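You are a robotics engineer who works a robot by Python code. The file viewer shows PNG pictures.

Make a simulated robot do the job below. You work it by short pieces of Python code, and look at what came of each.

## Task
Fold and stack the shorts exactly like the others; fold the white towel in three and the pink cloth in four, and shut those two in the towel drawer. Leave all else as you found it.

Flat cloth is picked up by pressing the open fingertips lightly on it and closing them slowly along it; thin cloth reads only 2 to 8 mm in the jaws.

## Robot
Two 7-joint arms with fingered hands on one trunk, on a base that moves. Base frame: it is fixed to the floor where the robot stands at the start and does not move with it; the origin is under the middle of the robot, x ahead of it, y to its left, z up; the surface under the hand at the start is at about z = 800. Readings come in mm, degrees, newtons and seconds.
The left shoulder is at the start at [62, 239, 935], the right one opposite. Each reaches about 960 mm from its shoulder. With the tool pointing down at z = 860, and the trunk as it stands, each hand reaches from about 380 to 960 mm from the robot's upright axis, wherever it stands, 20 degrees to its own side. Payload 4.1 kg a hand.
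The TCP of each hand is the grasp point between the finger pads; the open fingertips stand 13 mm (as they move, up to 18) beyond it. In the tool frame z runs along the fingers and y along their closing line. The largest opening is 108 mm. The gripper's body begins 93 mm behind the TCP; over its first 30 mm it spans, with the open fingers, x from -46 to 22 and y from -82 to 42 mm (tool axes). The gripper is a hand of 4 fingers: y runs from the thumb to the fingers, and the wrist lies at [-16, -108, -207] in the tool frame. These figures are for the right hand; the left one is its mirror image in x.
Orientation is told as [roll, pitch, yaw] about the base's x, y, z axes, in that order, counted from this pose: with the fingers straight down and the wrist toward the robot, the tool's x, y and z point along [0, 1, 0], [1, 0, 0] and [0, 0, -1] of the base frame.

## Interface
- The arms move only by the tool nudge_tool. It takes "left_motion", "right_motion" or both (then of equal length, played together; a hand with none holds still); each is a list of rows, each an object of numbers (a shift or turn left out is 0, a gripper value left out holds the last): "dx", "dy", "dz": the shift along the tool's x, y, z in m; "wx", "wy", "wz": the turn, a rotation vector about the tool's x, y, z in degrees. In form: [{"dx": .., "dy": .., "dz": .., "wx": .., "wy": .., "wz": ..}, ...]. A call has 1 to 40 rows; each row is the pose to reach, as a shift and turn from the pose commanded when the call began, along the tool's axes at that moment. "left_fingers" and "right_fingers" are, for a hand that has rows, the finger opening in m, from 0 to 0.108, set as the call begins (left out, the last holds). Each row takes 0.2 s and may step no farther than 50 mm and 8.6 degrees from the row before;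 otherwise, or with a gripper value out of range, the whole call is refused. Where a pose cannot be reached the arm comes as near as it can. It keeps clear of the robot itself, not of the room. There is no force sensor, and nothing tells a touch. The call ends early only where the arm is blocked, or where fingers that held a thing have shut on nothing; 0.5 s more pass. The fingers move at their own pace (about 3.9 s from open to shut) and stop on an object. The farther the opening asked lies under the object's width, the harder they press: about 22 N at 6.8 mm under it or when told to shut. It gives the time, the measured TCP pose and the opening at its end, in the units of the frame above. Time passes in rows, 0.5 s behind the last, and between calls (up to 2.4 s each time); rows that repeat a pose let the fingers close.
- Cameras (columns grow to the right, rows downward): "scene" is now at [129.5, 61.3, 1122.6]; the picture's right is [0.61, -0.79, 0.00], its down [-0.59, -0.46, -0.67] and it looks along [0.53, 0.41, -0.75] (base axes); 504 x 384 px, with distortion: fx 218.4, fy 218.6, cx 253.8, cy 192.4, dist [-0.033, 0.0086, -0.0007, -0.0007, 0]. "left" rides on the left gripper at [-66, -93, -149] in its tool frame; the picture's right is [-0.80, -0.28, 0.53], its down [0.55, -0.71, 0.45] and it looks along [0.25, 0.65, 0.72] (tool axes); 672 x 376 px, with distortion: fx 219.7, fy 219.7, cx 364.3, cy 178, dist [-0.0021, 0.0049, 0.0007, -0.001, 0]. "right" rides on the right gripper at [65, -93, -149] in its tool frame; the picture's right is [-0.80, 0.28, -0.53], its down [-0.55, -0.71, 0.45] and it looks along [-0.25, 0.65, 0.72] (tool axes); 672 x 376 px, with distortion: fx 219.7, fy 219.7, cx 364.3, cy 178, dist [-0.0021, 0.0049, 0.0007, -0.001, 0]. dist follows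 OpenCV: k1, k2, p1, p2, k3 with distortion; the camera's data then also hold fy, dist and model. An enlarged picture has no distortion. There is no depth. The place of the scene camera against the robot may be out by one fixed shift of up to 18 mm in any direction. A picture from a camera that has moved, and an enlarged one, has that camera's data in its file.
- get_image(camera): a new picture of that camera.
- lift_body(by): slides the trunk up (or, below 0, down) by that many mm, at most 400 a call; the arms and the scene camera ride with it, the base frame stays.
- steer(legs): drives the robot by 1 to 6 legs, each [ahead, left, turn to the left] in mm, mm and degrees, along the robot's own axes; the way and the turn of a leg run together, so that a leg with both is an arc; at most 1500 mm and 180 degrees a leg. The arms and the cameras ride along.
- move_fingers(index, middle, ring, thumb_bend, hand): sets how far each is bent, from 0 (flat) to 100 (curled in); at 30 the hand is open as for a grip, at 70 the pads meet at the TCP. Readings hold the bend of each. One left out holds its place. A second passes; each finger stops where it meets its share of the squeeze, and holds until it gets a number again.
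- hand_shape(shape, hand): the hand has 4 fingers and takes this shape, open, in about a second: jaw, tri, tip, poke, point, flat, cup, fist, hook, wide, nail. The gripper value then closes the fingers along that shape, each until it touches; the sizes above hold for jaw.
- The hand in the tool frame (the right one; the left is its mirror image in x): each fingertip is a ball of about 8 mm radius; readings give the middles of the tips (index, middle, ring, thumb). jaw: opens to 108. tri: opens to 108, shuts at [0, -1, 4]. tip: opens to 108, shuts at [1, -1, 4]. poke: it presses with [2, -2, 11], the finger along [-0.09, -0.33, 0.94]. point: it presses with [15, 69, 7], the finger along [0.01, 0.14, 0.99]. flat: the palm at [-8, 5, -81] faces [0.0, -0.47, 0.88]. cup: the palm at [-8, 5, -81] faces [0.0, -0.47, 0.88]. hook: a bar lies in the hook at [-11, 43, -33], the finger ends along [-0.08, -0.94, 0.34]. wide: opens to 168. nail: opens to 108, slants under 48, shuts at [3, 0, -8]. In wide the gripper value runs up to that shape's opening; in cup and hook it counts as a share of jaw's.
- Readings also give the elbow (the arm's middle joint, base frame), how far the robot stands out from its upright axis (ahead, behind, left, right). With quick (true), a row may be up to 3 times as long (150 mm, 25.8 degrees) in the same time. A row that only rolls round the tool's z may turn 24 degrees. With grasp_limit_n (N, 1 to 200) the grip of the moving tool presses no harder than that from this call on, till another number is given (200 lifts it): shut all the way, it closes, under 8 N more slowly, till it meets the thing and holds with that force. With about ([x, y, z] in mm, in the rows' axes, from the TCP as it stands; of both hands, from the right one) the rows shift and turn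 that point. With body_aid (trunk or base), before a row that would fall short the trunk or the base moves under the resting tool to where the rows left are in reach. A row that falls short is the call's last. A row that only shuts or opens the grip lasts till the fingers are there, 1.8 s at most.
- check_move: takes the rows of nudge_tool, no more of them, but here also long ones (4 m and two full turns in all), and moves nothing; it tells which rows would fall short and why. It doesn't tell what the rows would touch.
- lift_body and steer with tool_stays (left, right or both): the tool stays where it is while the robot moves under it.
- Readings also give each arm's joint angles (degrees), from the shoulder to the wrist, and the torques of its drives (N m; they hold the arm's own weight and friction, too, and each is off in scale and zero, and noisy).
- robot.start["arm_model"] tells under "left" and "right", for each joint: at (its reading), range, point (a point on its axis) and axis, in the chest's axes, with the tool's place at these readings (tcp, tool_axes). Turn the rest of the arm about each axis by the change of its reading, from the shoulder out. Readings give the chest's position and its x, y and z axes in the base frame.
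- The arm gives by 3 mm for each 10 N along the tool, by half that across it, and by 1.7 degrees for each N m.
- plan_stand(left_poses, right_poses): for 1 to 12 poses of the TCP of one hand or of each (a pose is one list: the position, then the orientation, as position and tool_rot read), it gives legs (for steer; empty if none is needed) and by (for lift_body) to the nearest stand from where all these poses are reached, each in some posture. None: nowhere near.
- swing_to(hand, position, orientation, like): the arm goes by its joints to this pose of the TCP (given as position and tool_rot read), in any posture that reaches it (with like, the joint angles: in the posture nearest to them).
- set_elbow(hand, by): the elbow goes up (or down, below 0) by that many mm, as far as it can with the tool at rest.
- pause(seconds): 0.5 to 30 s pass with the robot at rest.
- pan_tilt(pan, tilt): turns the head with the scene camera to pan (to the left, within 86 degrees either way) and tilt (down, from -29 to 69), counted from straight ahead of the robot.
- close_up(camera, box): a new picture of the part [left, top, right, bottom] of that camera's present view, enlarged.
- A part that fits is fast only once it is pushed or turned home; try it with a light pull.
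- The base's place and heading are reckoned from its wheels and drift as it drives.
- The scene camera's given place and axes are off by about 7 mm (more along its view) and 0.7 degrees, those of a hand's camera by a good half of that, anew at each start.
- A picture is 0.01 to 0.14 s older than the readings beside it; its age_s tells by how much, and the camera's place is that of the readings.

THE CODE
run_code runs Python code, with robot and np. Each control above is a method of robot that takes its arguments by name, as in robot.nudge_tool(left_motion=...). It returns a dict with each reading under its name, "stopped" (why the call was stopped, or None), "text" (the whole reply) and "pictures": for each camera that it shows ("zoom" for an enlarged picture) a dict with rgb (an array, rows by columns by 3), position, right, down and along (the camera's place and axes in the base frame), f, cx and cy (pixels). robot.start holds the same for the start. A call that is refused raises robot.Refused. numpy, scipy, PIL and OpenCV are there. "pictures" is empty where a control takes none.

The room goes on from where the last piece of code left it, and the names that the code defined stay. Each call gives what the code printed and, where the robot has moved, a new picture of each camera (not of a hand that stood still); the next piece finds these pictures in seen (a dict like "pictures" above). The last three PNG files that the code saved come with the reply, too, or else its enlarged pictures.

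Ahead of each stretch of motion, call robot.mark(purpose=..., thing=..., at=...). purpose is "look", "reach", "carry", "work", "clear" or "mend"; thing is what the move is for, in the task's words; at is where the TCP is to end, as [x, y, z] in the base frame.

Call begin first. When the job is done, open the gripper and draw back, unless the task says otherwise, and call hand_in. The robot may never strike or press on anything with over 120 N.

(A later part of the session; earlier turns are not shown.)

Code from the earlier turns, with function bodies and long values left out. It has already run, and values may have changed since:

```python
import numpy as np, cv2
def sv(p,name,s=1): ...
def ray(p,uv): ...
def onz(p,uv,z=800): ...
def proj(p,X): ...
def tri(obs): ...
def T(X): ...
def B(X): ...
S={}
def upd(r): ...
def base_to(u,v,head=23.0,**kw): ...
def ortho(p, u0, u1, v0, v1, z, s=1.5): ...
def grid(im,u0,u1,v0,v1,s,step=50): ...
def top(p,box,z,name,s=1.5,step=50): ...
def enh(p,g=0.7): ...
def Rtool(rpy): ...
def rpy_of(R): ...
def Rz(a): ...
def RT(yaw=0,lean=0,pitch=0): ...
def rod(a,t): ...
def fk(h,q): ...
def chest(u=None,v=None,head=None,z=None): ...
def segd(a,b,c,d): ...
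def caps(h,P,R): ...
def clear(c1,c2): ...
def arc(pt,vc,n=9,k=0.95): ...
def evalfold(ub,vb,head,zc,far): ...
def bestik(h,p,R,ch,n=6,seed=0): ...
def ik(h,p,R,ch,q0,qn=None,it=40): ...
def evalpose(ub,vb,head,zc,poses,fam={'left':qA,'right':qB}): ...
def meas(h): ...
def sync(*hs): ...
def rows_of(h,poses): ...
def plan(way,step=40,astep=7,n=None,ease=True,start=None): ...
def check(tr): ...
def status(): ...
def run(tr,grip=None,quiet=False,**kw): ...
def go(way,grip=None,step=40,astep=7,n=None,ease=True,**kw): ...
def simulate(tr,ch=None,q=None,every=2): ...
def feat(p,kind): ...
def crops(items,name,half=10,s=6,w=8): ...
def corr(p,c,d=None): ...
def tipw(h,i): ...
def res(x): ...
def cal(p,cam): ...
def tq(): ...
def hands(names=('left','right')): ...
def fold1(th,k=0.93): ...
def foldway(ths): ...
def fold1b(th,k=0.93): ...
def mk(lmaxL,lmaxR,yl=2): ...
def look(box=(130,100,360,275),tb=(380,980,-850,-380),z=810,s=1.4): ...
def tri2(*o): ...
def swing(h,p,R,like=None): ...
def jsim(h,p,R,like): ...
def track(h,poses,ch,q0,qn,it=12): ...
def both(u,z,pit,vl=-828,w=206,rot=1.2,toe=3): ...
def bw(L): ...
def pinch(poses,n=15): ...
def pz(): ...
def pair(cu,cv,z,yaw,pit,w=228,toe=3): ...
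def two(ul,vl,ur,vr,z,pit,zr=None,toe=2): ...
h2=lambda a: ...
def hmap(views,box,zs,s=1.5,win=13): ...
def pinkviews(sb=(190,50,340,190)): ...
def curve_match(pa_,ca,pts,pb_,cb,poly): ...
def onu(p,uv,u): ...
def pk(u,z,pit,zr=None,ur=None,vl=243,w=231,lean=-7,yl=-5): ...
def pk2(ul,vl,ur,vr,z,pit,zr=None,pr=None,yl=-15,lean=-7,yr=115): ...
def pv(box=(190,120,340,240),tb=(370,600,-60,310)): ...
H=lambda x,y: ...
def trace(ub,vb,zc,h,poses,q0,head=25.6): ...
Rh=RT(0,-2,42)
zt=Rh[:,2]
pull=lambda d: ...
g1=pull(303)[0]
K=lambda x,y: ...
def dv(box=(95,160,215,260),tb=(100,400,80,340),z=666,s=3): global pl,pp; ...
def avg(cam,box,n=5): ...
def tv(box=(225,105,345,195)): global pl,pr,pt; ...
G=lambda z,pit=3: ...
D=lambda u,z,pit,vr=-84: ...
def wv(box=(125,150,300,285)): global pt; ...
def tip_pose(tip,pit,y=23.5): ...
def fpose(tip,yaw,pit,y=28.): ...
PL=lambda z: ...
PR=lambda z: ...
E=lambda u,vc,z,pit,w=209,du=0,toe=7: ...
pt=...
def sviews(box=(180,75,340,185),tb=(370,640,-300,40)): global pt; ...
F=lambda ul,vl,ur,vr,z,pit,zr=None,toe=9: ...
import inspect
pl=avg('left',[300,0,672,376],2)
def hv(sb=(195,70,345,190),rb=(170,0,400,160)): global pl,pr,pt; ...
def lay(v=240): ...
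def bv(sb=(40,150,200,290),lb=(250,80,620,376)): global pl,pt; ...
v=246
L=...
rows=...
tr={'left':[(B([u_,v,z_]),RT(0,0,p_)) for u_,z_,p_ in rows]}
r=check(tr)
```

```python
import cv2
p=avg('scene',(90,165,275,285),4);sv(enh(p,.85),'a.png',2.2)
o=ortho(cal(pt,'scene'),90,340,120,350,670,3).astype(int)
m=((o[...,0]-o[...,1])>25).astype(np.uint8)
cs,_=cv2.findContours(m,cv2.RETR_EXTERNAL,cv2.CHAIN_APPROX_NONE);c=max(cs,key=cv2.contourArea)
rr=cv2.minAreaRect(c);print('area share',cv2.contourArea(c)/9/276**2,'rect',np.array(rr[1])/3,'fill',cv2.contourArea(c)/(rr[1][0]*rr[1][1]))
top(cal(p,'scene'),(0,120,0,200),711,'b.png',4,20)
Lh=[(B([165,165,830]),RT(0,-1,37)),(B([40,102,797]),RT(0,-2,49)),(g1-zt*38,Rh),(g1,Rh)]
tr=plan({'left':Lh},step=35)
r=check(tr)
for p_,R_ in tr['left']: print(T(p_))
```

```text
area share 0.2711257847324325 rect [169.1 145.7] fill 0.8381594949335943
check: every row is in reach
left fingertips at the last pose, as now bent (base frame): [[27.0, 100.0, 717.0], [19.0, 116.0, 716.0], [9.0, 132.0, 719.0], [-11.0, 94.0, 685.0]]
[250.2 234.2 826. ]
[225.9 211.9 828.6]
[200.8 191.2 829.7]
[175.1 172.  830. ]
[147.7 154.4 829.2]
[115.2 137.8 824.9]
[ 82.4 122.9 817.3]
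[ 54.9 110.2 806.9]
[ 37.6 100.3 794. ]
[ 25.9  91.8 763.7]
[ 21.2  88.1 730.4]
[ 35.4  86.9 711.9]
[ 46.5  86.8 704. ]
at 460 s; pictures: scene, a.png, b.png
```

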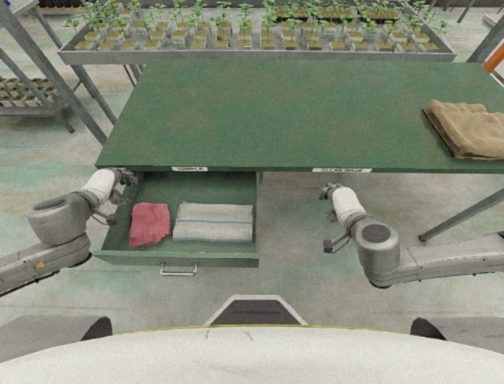

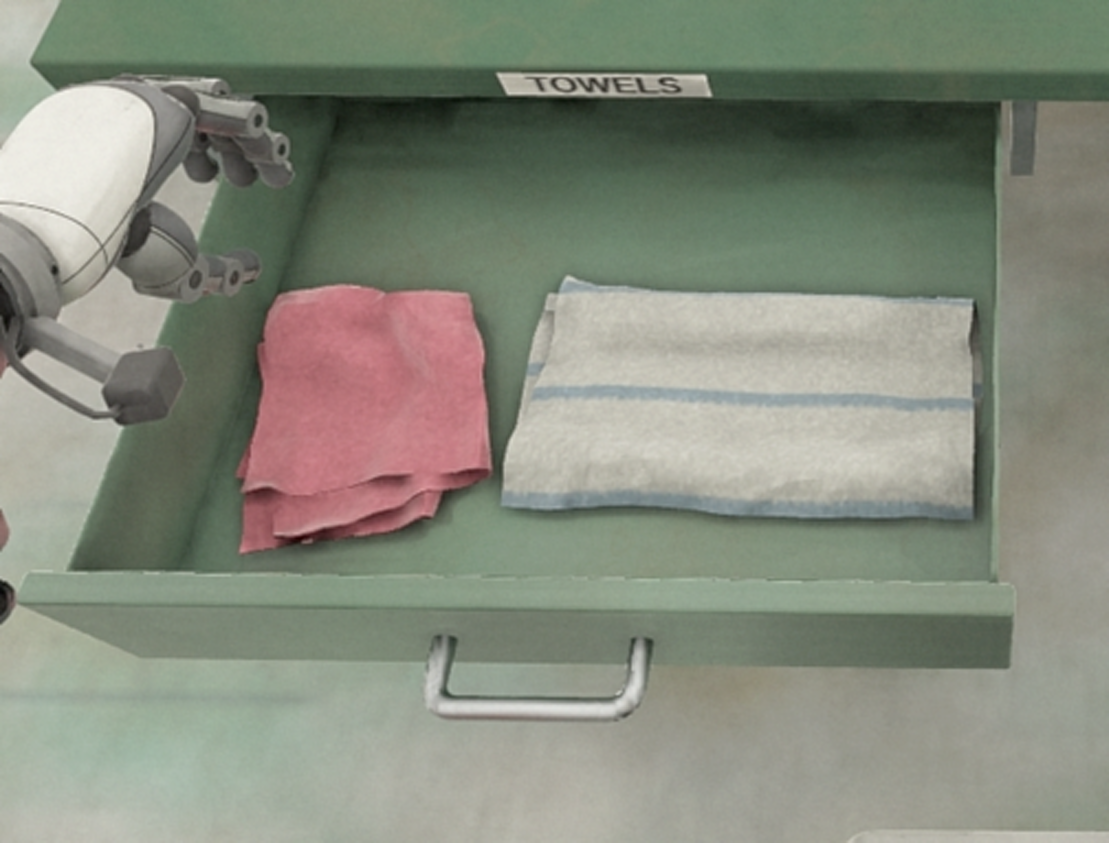

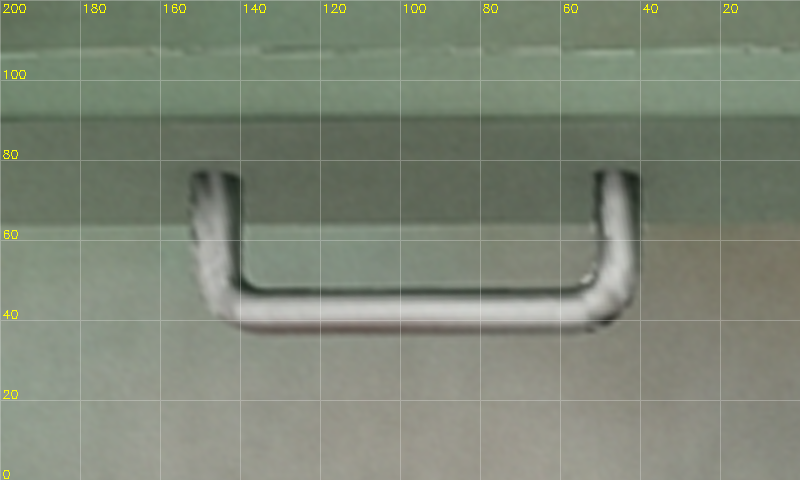

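```python
P={}
for n,a,b in [('notch',(437,207),(445,262)),('far right',(560,207),(555,207)),('far left',(283,210),(312,333)),('inner crease left',(257,280),(322,415)),('near right bulb',(594,460),(933,515)),('right side',(580,285),(683,278))]:
    print(n,end=' ');P[n]=tri2((pt,'scene',np.array(a)/1.8),(pl,'left',np.array(b)/1.6))
for n,a,z_ in [('L3 corner',(229,580),666),('L2 corner',(280,555),671),('top corner',(231,492),676),('bottom corner',(224,470),665),('lower right',(508,529),668)]:
    X=onz(cal(pt,'scene'),np.array(a)/1.8,z_);P[n]=X if abs(X[2]-z_)<1 and X[1]>100 and X[0]>100 and X[0]<200 and X[1]<320 else T(X);print(n,X,T(X))
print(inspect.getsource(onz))
```

```text
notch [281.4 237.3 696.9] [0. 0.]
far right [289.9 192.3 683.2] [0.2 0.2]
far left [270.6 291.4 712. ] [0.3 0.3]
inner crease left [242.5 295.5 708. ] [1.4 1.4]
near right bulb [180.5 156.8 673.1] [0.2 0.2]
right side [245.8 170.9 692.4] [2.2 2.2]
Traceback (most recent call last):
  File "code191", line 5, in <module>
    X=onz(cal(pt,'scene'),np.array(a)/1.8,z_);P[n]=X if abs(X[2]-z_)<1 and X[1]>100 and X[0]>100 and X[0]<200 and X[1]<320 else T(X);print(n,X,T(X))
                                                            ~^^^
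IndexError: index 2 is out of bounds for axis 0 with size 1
at 460 s; pictures: none, as the robot has not moved
```

```python
def stretch(p,lo=2,hi=99.5):
    a=p['rgb'].astype(float);m=(a[...,0]-a[...,1])>25;g=a[...,0][m];l,h=np.percentile(g,[lo,hi])
    return np.clip((a-(l-45))/(h-l+55)*255,0,255).astype(np.uint8)
ps=avg('scene',(120,195,180,252),8);pl2=avg('left',(375,230,535,376),8)
sv(stretch(ps),'a.png',2);sv(stretch(pl2),'b.png',1.4)
print(T(cal(ps,'scene')['position']),T(cal(pl2,'left')['position']))
ims=[]
for z_ in (675,692,710):
    a=ortho(cal(ps,'scene'),200,330,170,340,z_,2.5).astype(float);b=ortho(cal(pl2,'left'),200,330,170,340,z_,2.5).astype(float)
    ma=np.clip((a[...,0]-a[...,1])*4,0,255);mb=np.clip((b[...,0]-b[...,1])*4,0,255)
    ims.append(np.dstack([ma,mb,mb]).astype(np.uint8))
sv(np.hstack(ims),'c.png',1.2)
```

```text
[ -91.1 -132.9 1373.7] [124.2 184.6 935.3]
at 460 s; pictures: a.png, b.png, c.png
```

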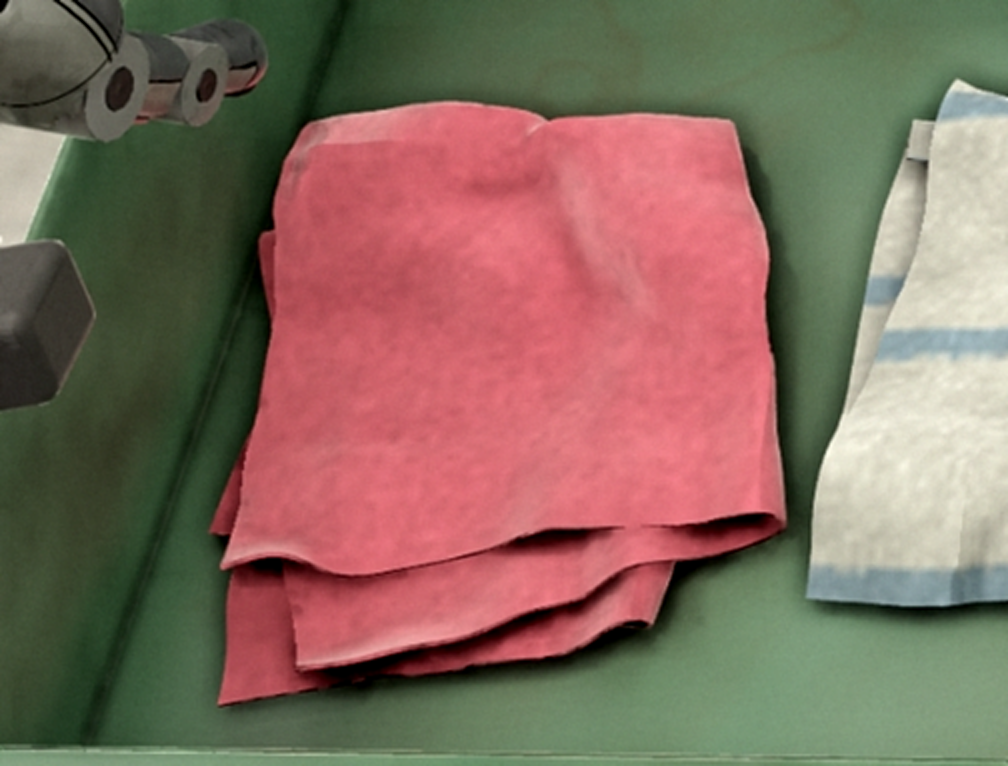

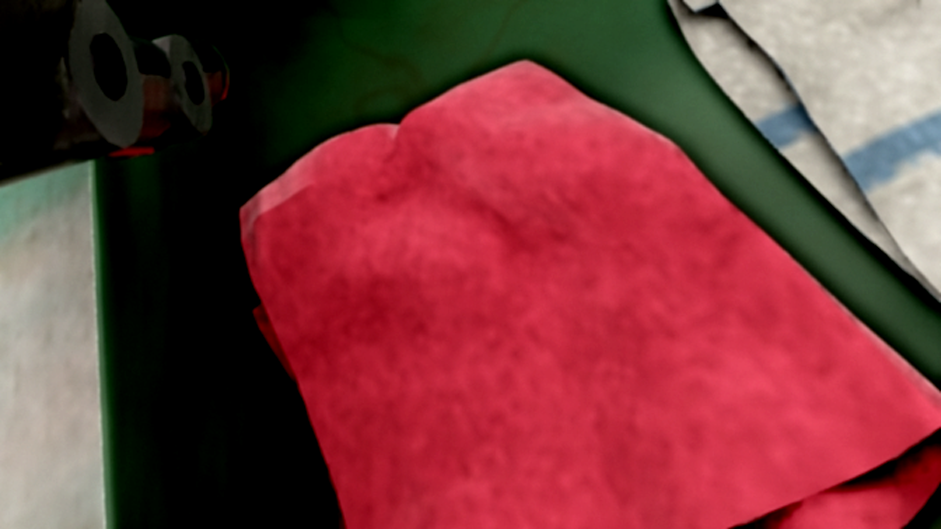

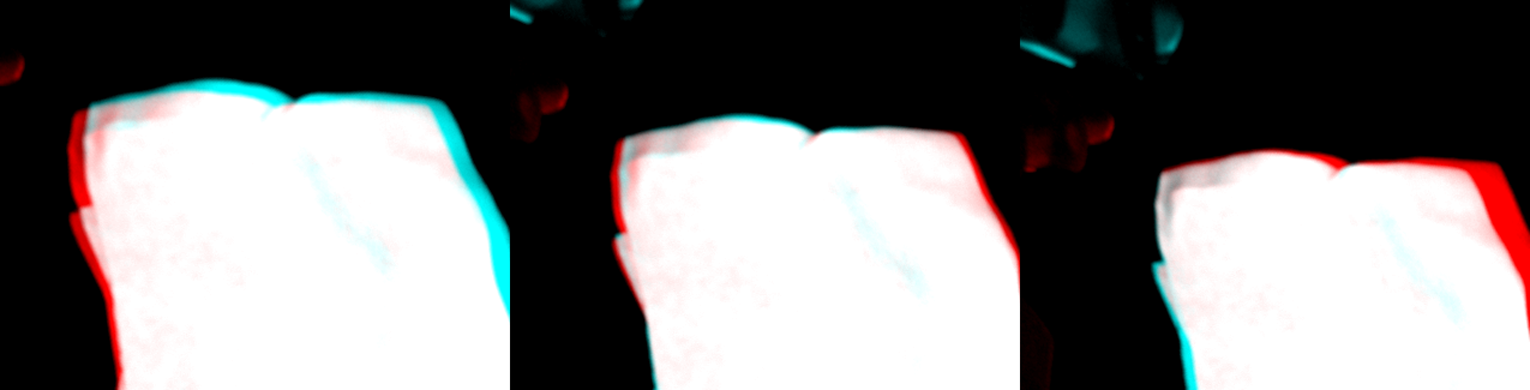

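```python
print([k for k in S if 'left' in k])
pm,Rm=meas('left')
key=[k for k in S if 'left' in k and 'tip' in k][0]
tips=(np.array(S[key])-pm)@Rm;print(tips.round(1))
def fp(u_,z_,pit,v_=262,yaw=0):
    R=RT(yaw,0,pit);t=np.array([0,tips[:2,1].mean(),tips[:2,2].mean()]);return (B([u_,v_,z_])-R@t,R)
L=[fp(272,765,2,256),fp(262,718,-12),fp(254,692,-14),fp(243,685,-14),fp(228,683,-14)]
tr=plan({'left':L},step=22,astep=6)
tr['left']=tr['left'][:-1]+plan({'left':[L[-1]]},n=1,start={'left':tr['left'][-2]})['left']
r=check(tr)
for p_,R_ in tr['left']: print(T(p_+R_@tips[0]),T(p_+R_@tips[3]))
```

```text
['left_position', 'left_tool_rot', 'left_grip_width', 'left_shape', 'left_bend', 'left_fingertips', 'left_joint angles', 'left_joint torques', 'left_elbow', 'trunk travel left (down, up)', "left joints allow a turn about the tool's z of", 'left hand out of reach, approached as far as the arm can']
[[-219.2 -511.   692.8]
 [-227.1 -495.9  698.2]
 [-235.2 -481.7  706.8]
 [-268.2 -521.1  690. ]]
check: left hand would fall short: row 26, 27, 28, 29, 30, 31, 32, 33, 34, 35, 36, 37, 38, 39, 40 (row 26: the arm is stretched; short by 12.0 mm and 0.0 degrees; no clear posture reaches the last pose from here; it does with the base 300.0 mm ahead and 0.0 to the left and the trunk moved by 150.0; with body_aid the robot looks for a place from which the rows are in reach)
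left fingertips at the last pose, as now bent (base frame): [[621.0, 574.0, 1460.0], [612.0, 590.0, 1460.0], [605.0, 608.0, 1464.0], [572.0, 563.0, 1462.0]]
[ 7.4 26.8 25.5] [ -3.  -22.2  25. ]
[13.6 26.9 70.1] [  3.1 -22.1  69.6]
[ 19.8  27.  112.8] [  9.3 -22.  112.5]
[ 26.   27.1 153.8] [ 15.6 -21.9 153.5]
[ 32.3  27.2 193. ] [ 21.9 -21.8 192.8]
[ 38.7  27.3 230.5] [ 28.2 -21.7 230.4]
[ 45.1  27.4 266.3] [ 34.6 -21.6 266.3]
[ 51.5  27.6 300.5] [ 41.1 -21.4 300.6]
[ 58.   27.7 333.2] [ 47.5 -21.3 333.3]
[ 64.5  27.9 364.2] [ 54.1 -21.1 364.4]
[ 71.1  28.1 393.8] [ 60.7 -20.9 394.1]
[ 77.7  28.3 421.9] [ 67.3 -20.7 422.3]
[ 84.4  28.5 448.6] [ 74.  -20.5 449. ]
[ 91.1  28.7 473.9] [ 80.7 -20.3 474.4]
[ 97.9  28.9 497.8] [ 87.5 -20.1 498.4]
[104.7  29.2 520.4] [ 94.3 -19.8 521.1]
[111.6  29.4 541.8] [101.2 -19.6 542.6]
[118.5  29.7 561.9] [108.1 -19.3 562.8]
[125.5  30.  580.9] [115.1 -19.  581.8]
[132.5  30.3 598.6] [122.1 -18.7 599.7]
[139.5  30.6 615.3] [129.1 -18.4 616.5]
[146.6  30.9 631. ] [136.2 -18.1 632.2]
[153.8  31.2 645.6] [143.4 -17.8 646.8]
[160.9  31.5 659.2] [150.6 -17.5 660.5]
[168.2  31.8 671.8] [157.8 -17.1 673.3]
[175.5  32.2 683.6] [165.1 -16.8 685.1]
[182.8  32.5 694.5] [172.5 -16.4 696.1]
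[190.2  32.9 704.5] [179.8 -16.1 706.2]
[197.6  33.3 713.8] [187.3 -15.7 715.6]
[205.   33.7 722.3] [194.7 -15.3 724.2]
[212.5  34.  730.1] [202.3 -14.9 732.1]
[220.1  34.4 737.3] [209.8 -14.6 739.3]
[227.7  34.8 743.8] [217.4 -14.2 745.9]
[235.3  35.2 749.7] [225.1 -13.8 751.9]
[243.   35.6 755.1] [232.8 -13.3 757.4]
[250.7  36.1 760. ] [240.5 -12.9 762.3]
[258.5  36.5 764.4] [248.3 -12.5 766.8]
[263.7  36.9 770. ] [253.6 -12.1 772.5]
[262.2  37.4 777.1] [252.2 -11.5 779.9]
[261.9  38.1 779.6] [251.9 -10.9 782.6]
[262.4  38.8 778.3] [252.5 -10.2 781.6]
[263.3  39.5 774. ] [253.5  -9.5 777.4]
[264.4  40.2 767.2] [254.6  -8.8 770.9]
[265.1  40.9 759. ] [255.4  -8.1 762.9]
[265.2  41.6 749.9] [255.6  -7.4 754. ]
[264.4  42.1 740.7] [254.8  -6.9 745. ]
[262.1  42.5 732.2] [252.7  -6.5 736.7]
[258.1  42.8 725.1] [248.8  -6.2 729.9]
[254.4  42.8 716.9] [245.1  -6.2 721.8]
[252.   42.8 703.6] [242.9  -6.2 708.6]
[245.5  42.8 693.7] [236.5  -6.2 698.9]
[229.2  42.8 688. ] [220.1  -6.2 693.2]
[221.3  42.8 687.4] [212.2  -6.2 692.6]
at 460 s; pictures: scene
```

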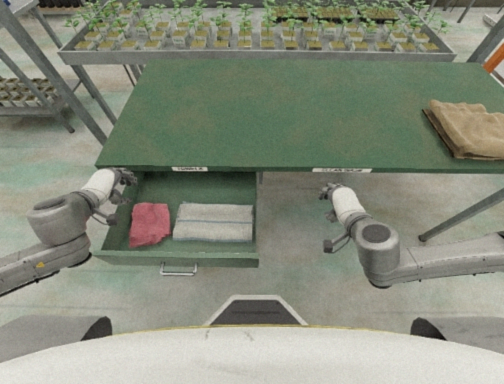

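```python
tips=np.array(S['left_fingertips'],float);print(tips,S['left_position'],S['left_grip_width'])
L=[fp(272,765,2,256),fp(262,718,-12),fp(254,692,-14),fp(243,685,-14),fp(228,683,-14)]
tr=plan({'left':L},step=20,astep=6)
r=check(tr)
for p_,R_ in tr['left']: print(T(p_+R_@tips[0]),T(p_+R_@tips[2]),T(p_+R_@tips[3]))
```

```text
[[ -8.6  24.    3.3]
 [  9.3  23.8   3.2]
 [ 27.4  23.5  -0.3]
 [  3.1 -24.7   2.9]] [129.5, 335.9, 823.6] 31.3
check: every row is in reach
left fingertips at the last pose, as now bent (base frame): [[96.0, 327.0, 682.0], [88.0, 343.0, 682.0], [81.0, 361.0, 686.0], [49.0, 317.0, 695.0]]
[283.5 239.2 818.3] [282.  275.2 821.7] [236.7 250.9 805. ]
[279.1 242.5 798. ] [278.  278.5 801.4] [231.3 254.2 789.1]
[274.9 245.5 778.1] [274.  281.5 781.6] [226.4 257.2 773.7]
[270.8 248.3 758.7] [270.3 284.3 762.2] [222.1 260.  758.9]
[267.1 250.8 740. ] [266.9 286.8 743.6] [218.6 262.5 745. ]
[262.9 253.  721.3] [263.1 289.  724.9] [215.2 264.7 731. ]
[258.2 253.7 701.8] [258.6 289.7 705.4] [210.9 265.4 713.2]
[248.2 253.4 687. ] [248.6 289.4 690.7] [201.1 265.1 699.2]
[234.9 253.4 683.4] [235.2 289.4 687. ] [187.7 265.1 695.5]
[228.1 253.4 682.9] [228.5 289.4 686.5] [180.9 265.1 695.1]
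at 460 s; pictures: scene
```

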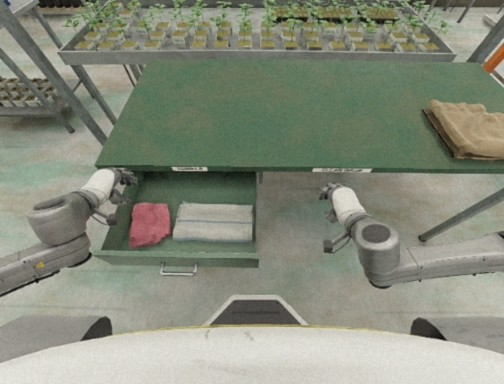

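```python
robot.mark(purpose='work',thing='pink cloth',at=np.array(L[-1][0]).tolist())
run(tr)
bv(sb=(110,180,200,260),lb=(280,120,600,376));top(cal(pt,'scene'),(90,340,120,350),668,'c.png',3,20)
```

```text
left T [206.  262.6 692.3] err [0.4 0.6 0.4] ang 0.3 grip 31.3 q [  9.  76. -55. 122.  26. -50.  67.] elb [ -94.  466. 1069.]
right T [ 230.7 -338.9  799.7] err [ 0.7  1.1 -0.3] ang 0.2 grip 34.8 q [ 35.  65. -96. 136. -32. -77. 107.] elb [  25. -695. 1043.]
at 463 s; pictures: scene, left, a.png, b.png, c.png
```

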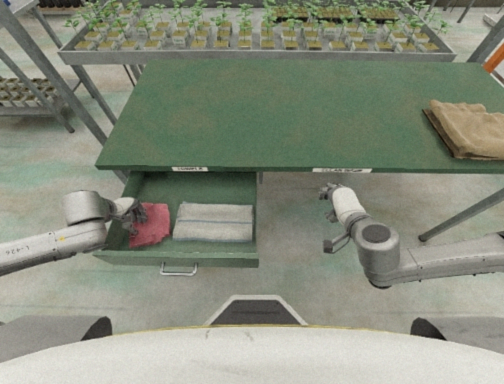

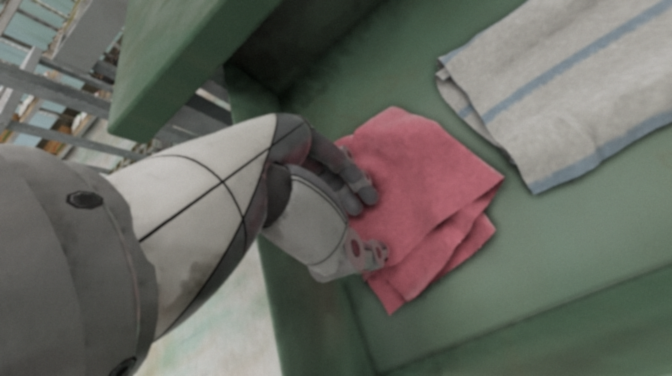

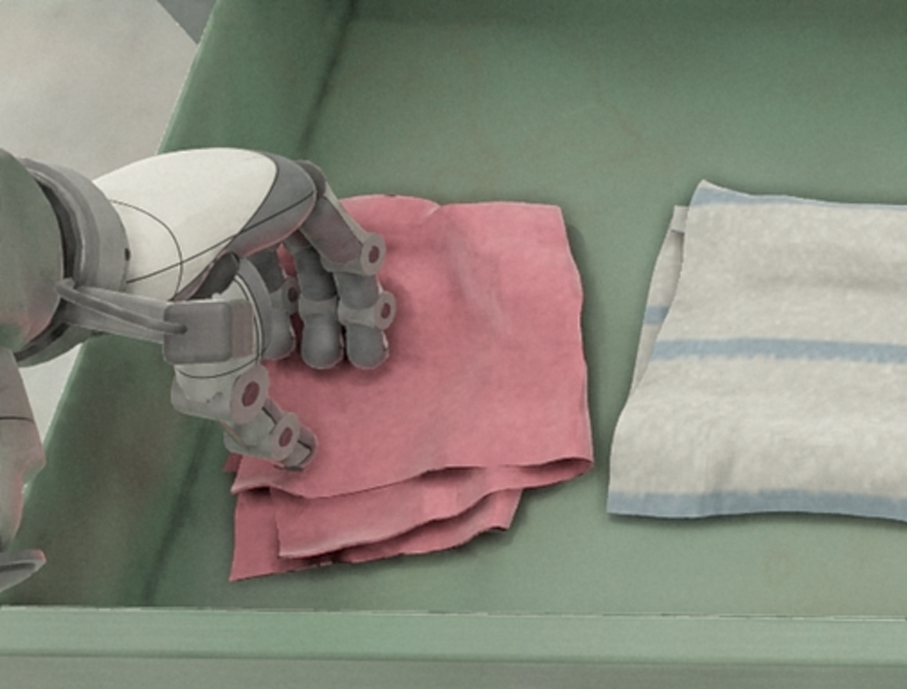

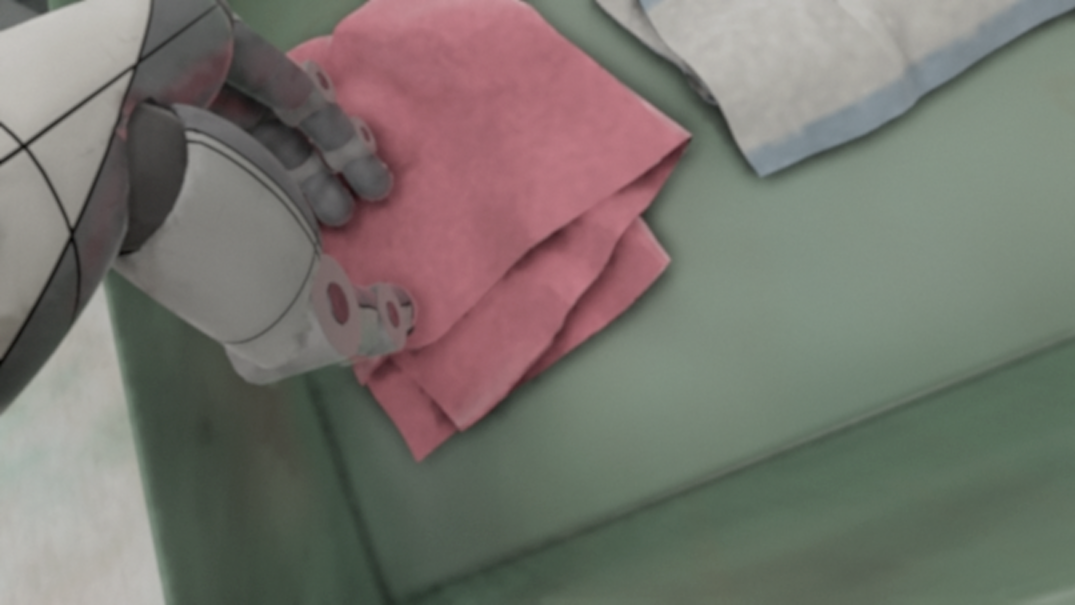

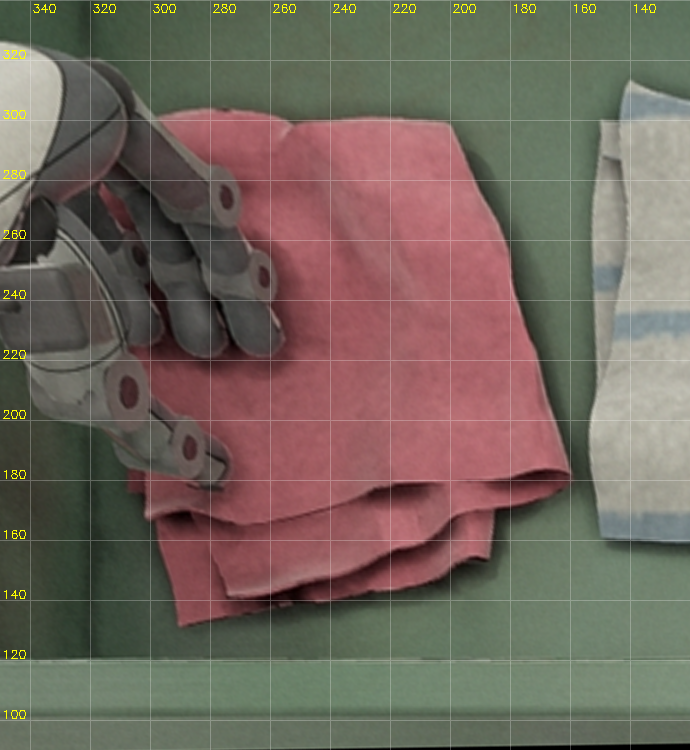

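```python
pl3=avg('left',(300,80,520,330),6);sv(enh(pl3,.9),'a.png',1.6)
print(pl3['rgb'].shape,T(cal(pl3,'left')['position']))
ims=[]
for z_ in (670,682,694):
    a=ortho(cal(pt,'scene'),120,330,150,330,z_,2.4).astype(float);b=ortho(cal(pl3,'left'),120,330,150,330,z_,2.4).astype(float)
    ma=np.clip((a[...,0]-a[...,1])*3,0,255);mb=np.clip((b[...,0]-b[...,1])*3,0,255)
    ims.append(np.dstack([ma,mb,mb]).astype(np.uint8))
sv(np.hstack(ims),'b.png',1.2)
top(cal(pl3,'left'),(90,340,120,350),668,'c.png',3,20)
```

```text
(378, 672, 3) [151.6 200.1 860.8]
at 463 s; pictures: a.png, b.png, c.png
```

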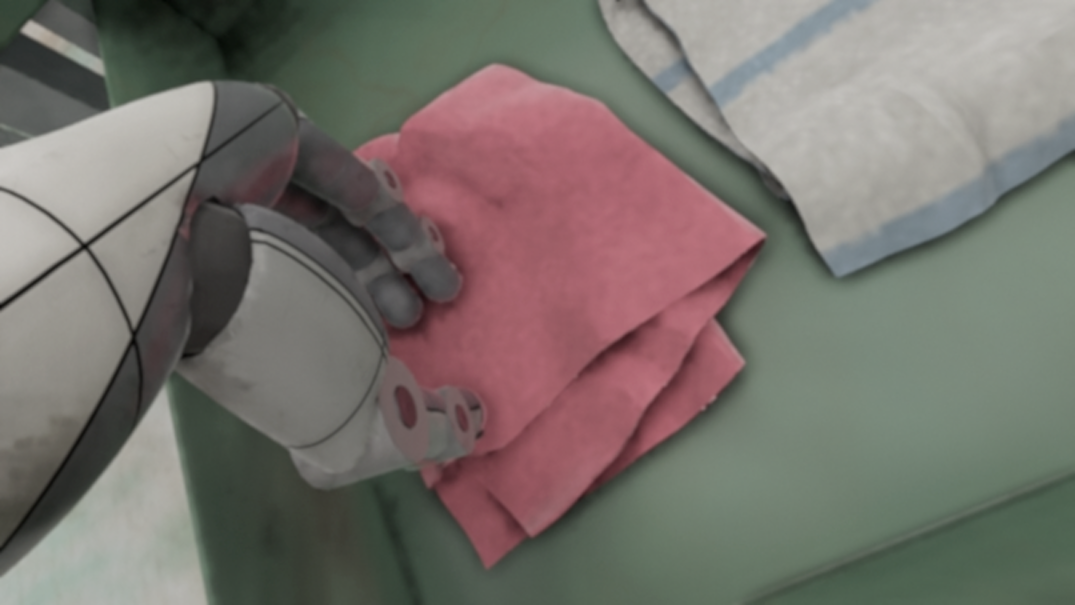

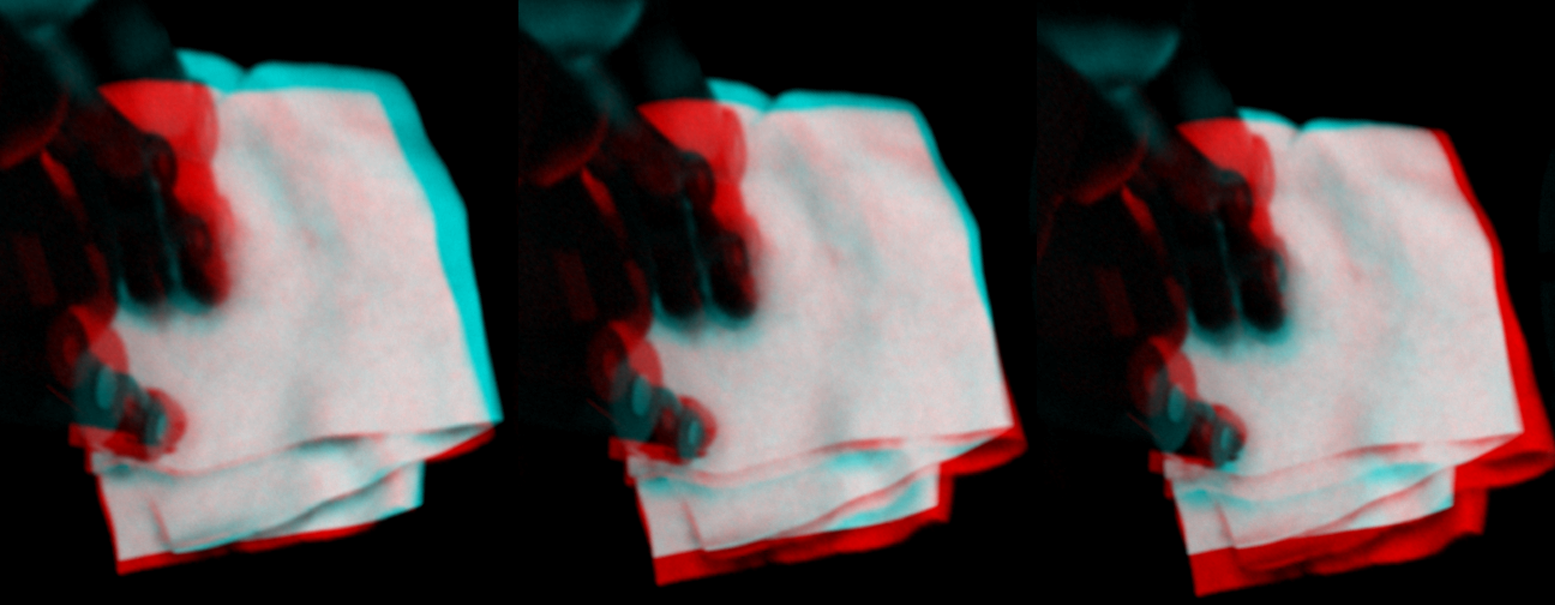

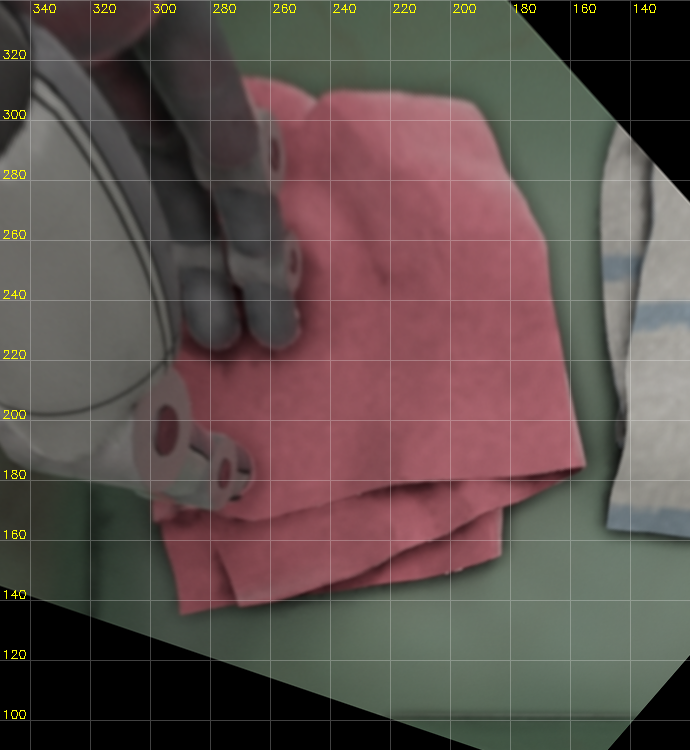

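```python
Lh=[(B([208,260,745]),RT(0,0,-4)),(B([195,215,812]),RT(0,0,19)),(B([128,140,828]),RT(0,-1,39)),(B([38,101,796]),RT(0,-2,49)),(g1-zt*38,Rh),(g1,Rh)]
tr=plan({'left':Lh},step=35)
r=check(tr)
for p_,R_ in tr['left']: print(T(p_),T(p_+R_@tips[0]).round(),T(p_+R_@tips[3]).round())
```

```text
check: every row is in reach
left fingertips at the last pose, as now bent (base frame): [[27.0, 100.0, 717.0], [19.0, 116.0, 716.0], [9.0, 132.0, 719.0], [-11.0, 94.0, 685.0]]
[206.4 261.5 710.2] [229. 253. 702.] [182. 265. 712.]
[207.8 260.2 741.8] [231. 252. 737.] [183. 263. 741.]
[208.  254.9 766.4] [232. 246. 764.] [183. 258. 763.]
[205.2 242.4 788.4] [229. 234. 789.] [181. 245. 782.]
[199.7 225.9 805.2] [224. 217. 808.] [177. 229. 796.]
[191.  208.  814.9] [215. 199. 821.] [169. 211. 803.]
[171.7 183.3 822. ] [194. 175. 830.] [151. 186. 808.]
[146.3 156.5 826.8] [168. 148. 838.] [128. 160. 810.]
[121.5 135.3 827.7] [142. 127. 841.] [104. 138. 810.]
[ 89.6 120.3 821.5] [109. 112. 836.] [ 74. 123. 803.]
[ 56.9 109.1 809.5] [ 76. 100. 825.] [ 42. 112. 790.]
[ 36.7 100.1 794. ] [ 55.  91. 810.] [ 23. 103. 774.]
[ 25.7  91.8 763.9] [ 45.  83. 779.] [ 10.  95. 744.]
[ 21.2  88.1 730.7] [ 41.  79. 744.] [  5.  91. 712.]
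[ 35.4  87.  711.9] [ 55.  78. 726.] [ 19.  90. 693.]
[ 46.5  86.8 704. ] [ 66.  78. 718.] [ 30.  90. 685.]
at 463 s; pictures: scene
```

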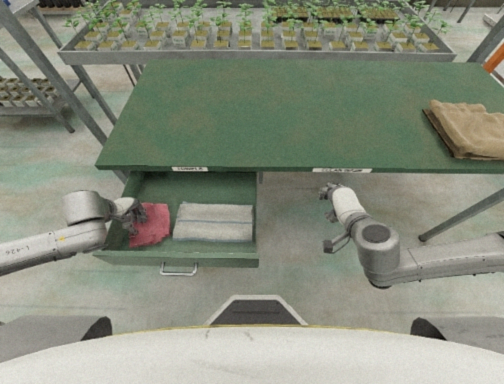

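```python
robot.mark(purpose='reach',thing='towel drawer',at=np.array(g1).tolist())
run(tr,{'left':25})
p=avg('scene',(90,165,275,305),4);sv(enh(p,.85),'a.png',2.2)
sv(enh(robot.get_image(camera='left')['pictures']['left'],.9),'b.png',1.8)
pt=avg('scene',(110,180,200,260),3);top(cal(pt,'scene'),(90,340,120,350),668,'c.png',3,20)
```

```text
left T [ 46.9  87.1 704.5] err [0.4 0.3 0.5] ang 0.1 grip 25.8 q [ -37.   44.  -43.  112. -107.  -47.  130.] elb [-357.  332.  951.]
right T [ 230.7 -339.4  799.6] err [ 0.7  0.6 -0.4] ang 0.2 grip 34.8 q [ 35.  65. -96. 136. -32. -77. 107.] elb [  26. -694. 1044.]
at 467 s; pictures: scene, left, a.png, b.png, c.png
```

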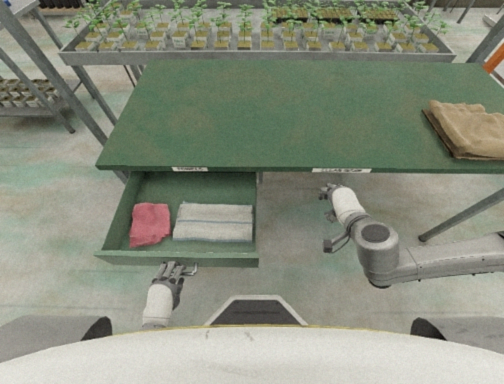

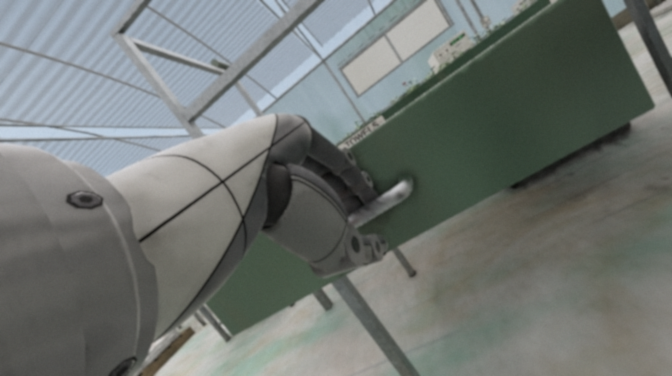

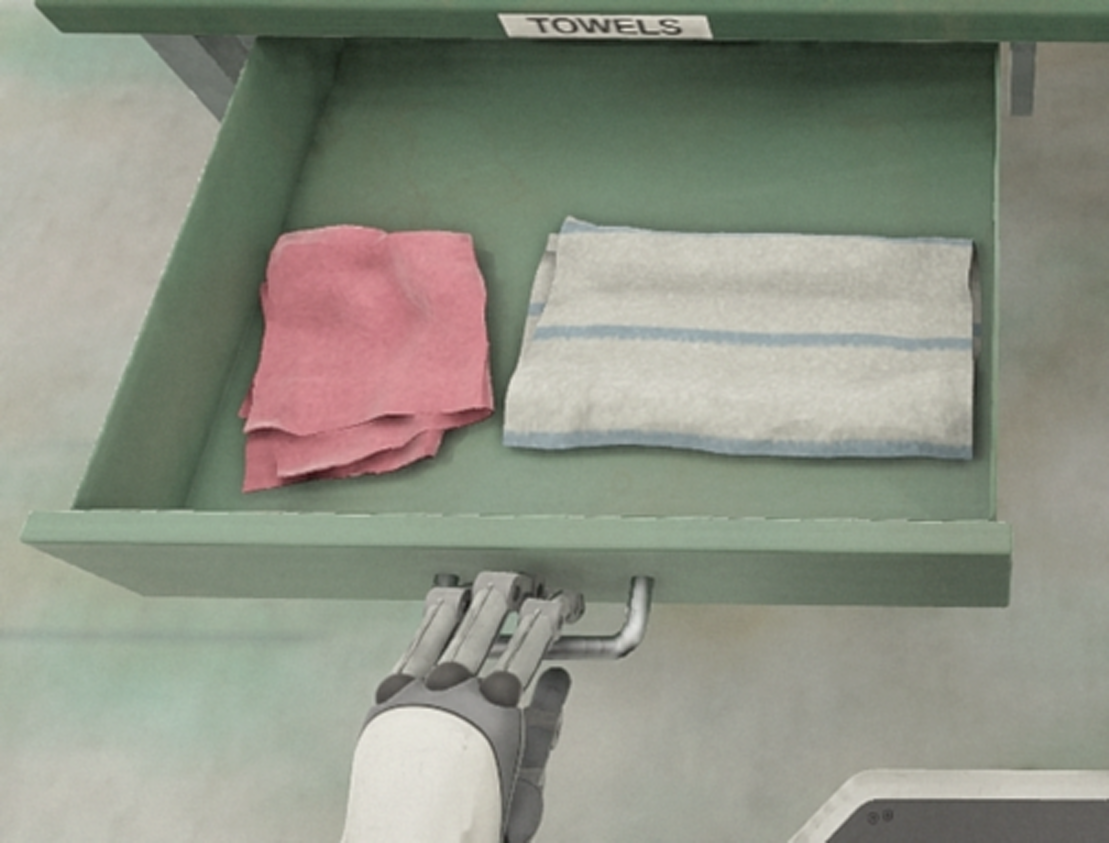

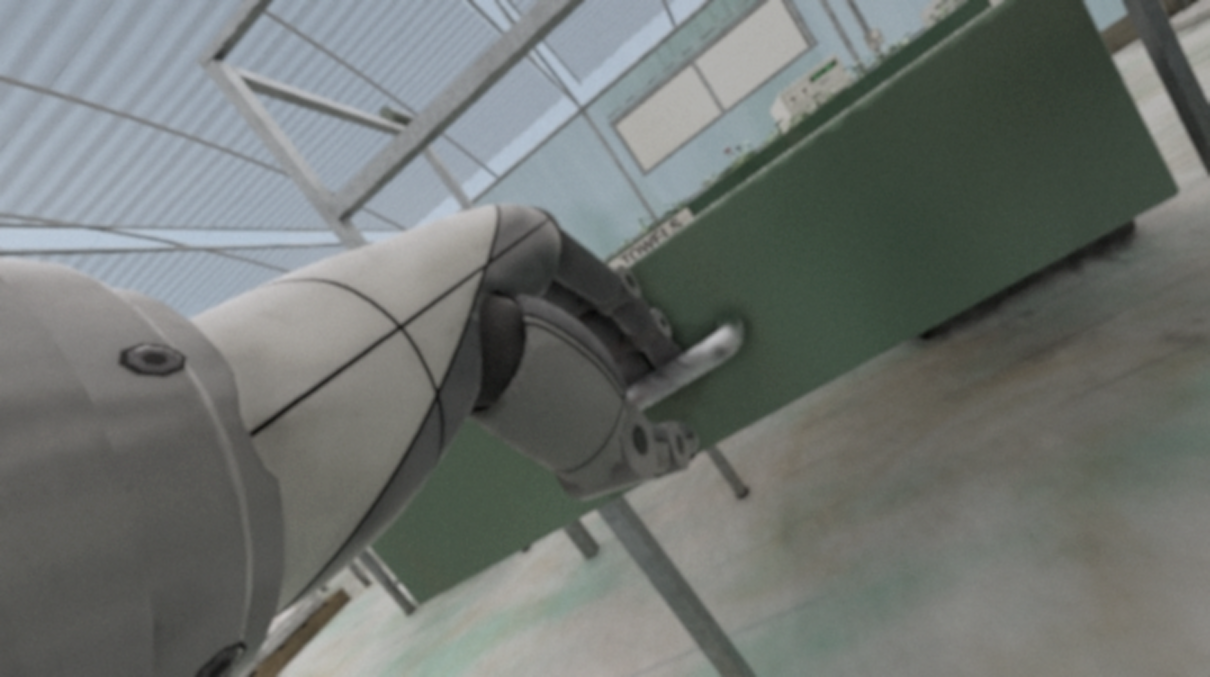

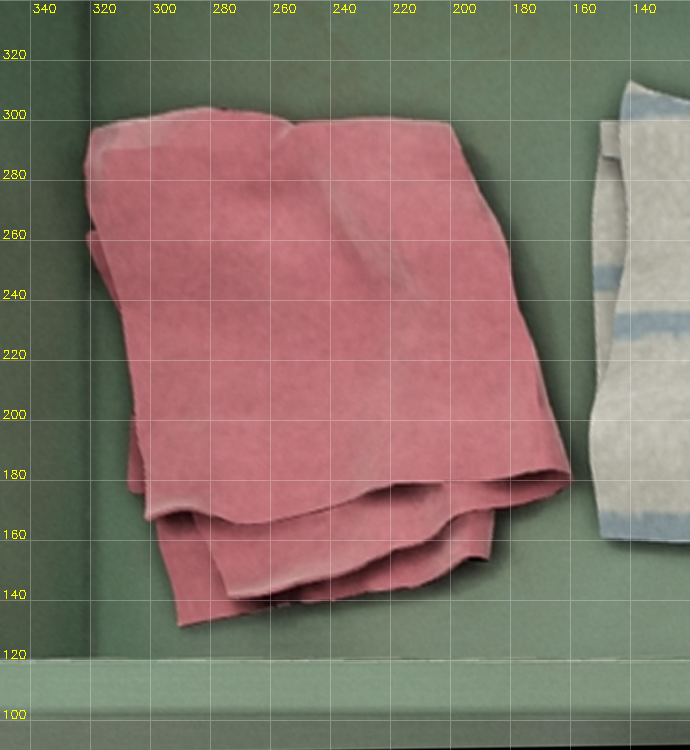

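```python
robot.mark(purpose='work',thing='towel drawer',at=np.array(pull(-2)[0]).tolist())
ds=[303]*4+[299,290,276,258,236,212,187,162,137,112,88,66,47,31,19,10,4,0,-2]
tr={'left':[pull(d) for d in ds]}
r=check(tr)
if 'every row' in r['text']: run(tr,{'left':0})
p=avg('scene',(90,130,290,250),4);sv(enh(p,.85),'a.png',2.2)
sv(enh(robot.get_image(camera='left')['pictures']['left'],.9),'b.png',1.8)
sv(enh(avg('right',(0,0,400,260),3),.8),'c.png',1.8)
print(S['left_joint torques'])
```

```text
check: every row is in reach
left fingertips at the last pose, as now bent (base frame): [[299.0, 230.0, 715.0], [292.0, 248.0, 715.0], [282.0, 263.0, 717.0], [268.0, 226.0, 689.0]]
left T [349.6  86.1 700.6] err [-1.9 -0.7 -3.4] ang 0.2 grip 4.6 q [ -4.  29. -34.  94. -74. -29. 105.] elb [-154.  273.  839.]
right T [ 230.8 -339.4  799.5] err [ 0.8  0.6 -0.5] ang 0.2 grip 34.8 q [ 35.  65. -96. 136. -32. -77. 107.] elb [  25. -695. 1044.]
[16.11, 6.28, 9.57, 12.68, -1.09, -1.32, 0.13]
at 473 s; pictures: scene, left, a.png, b.png, c.png
```

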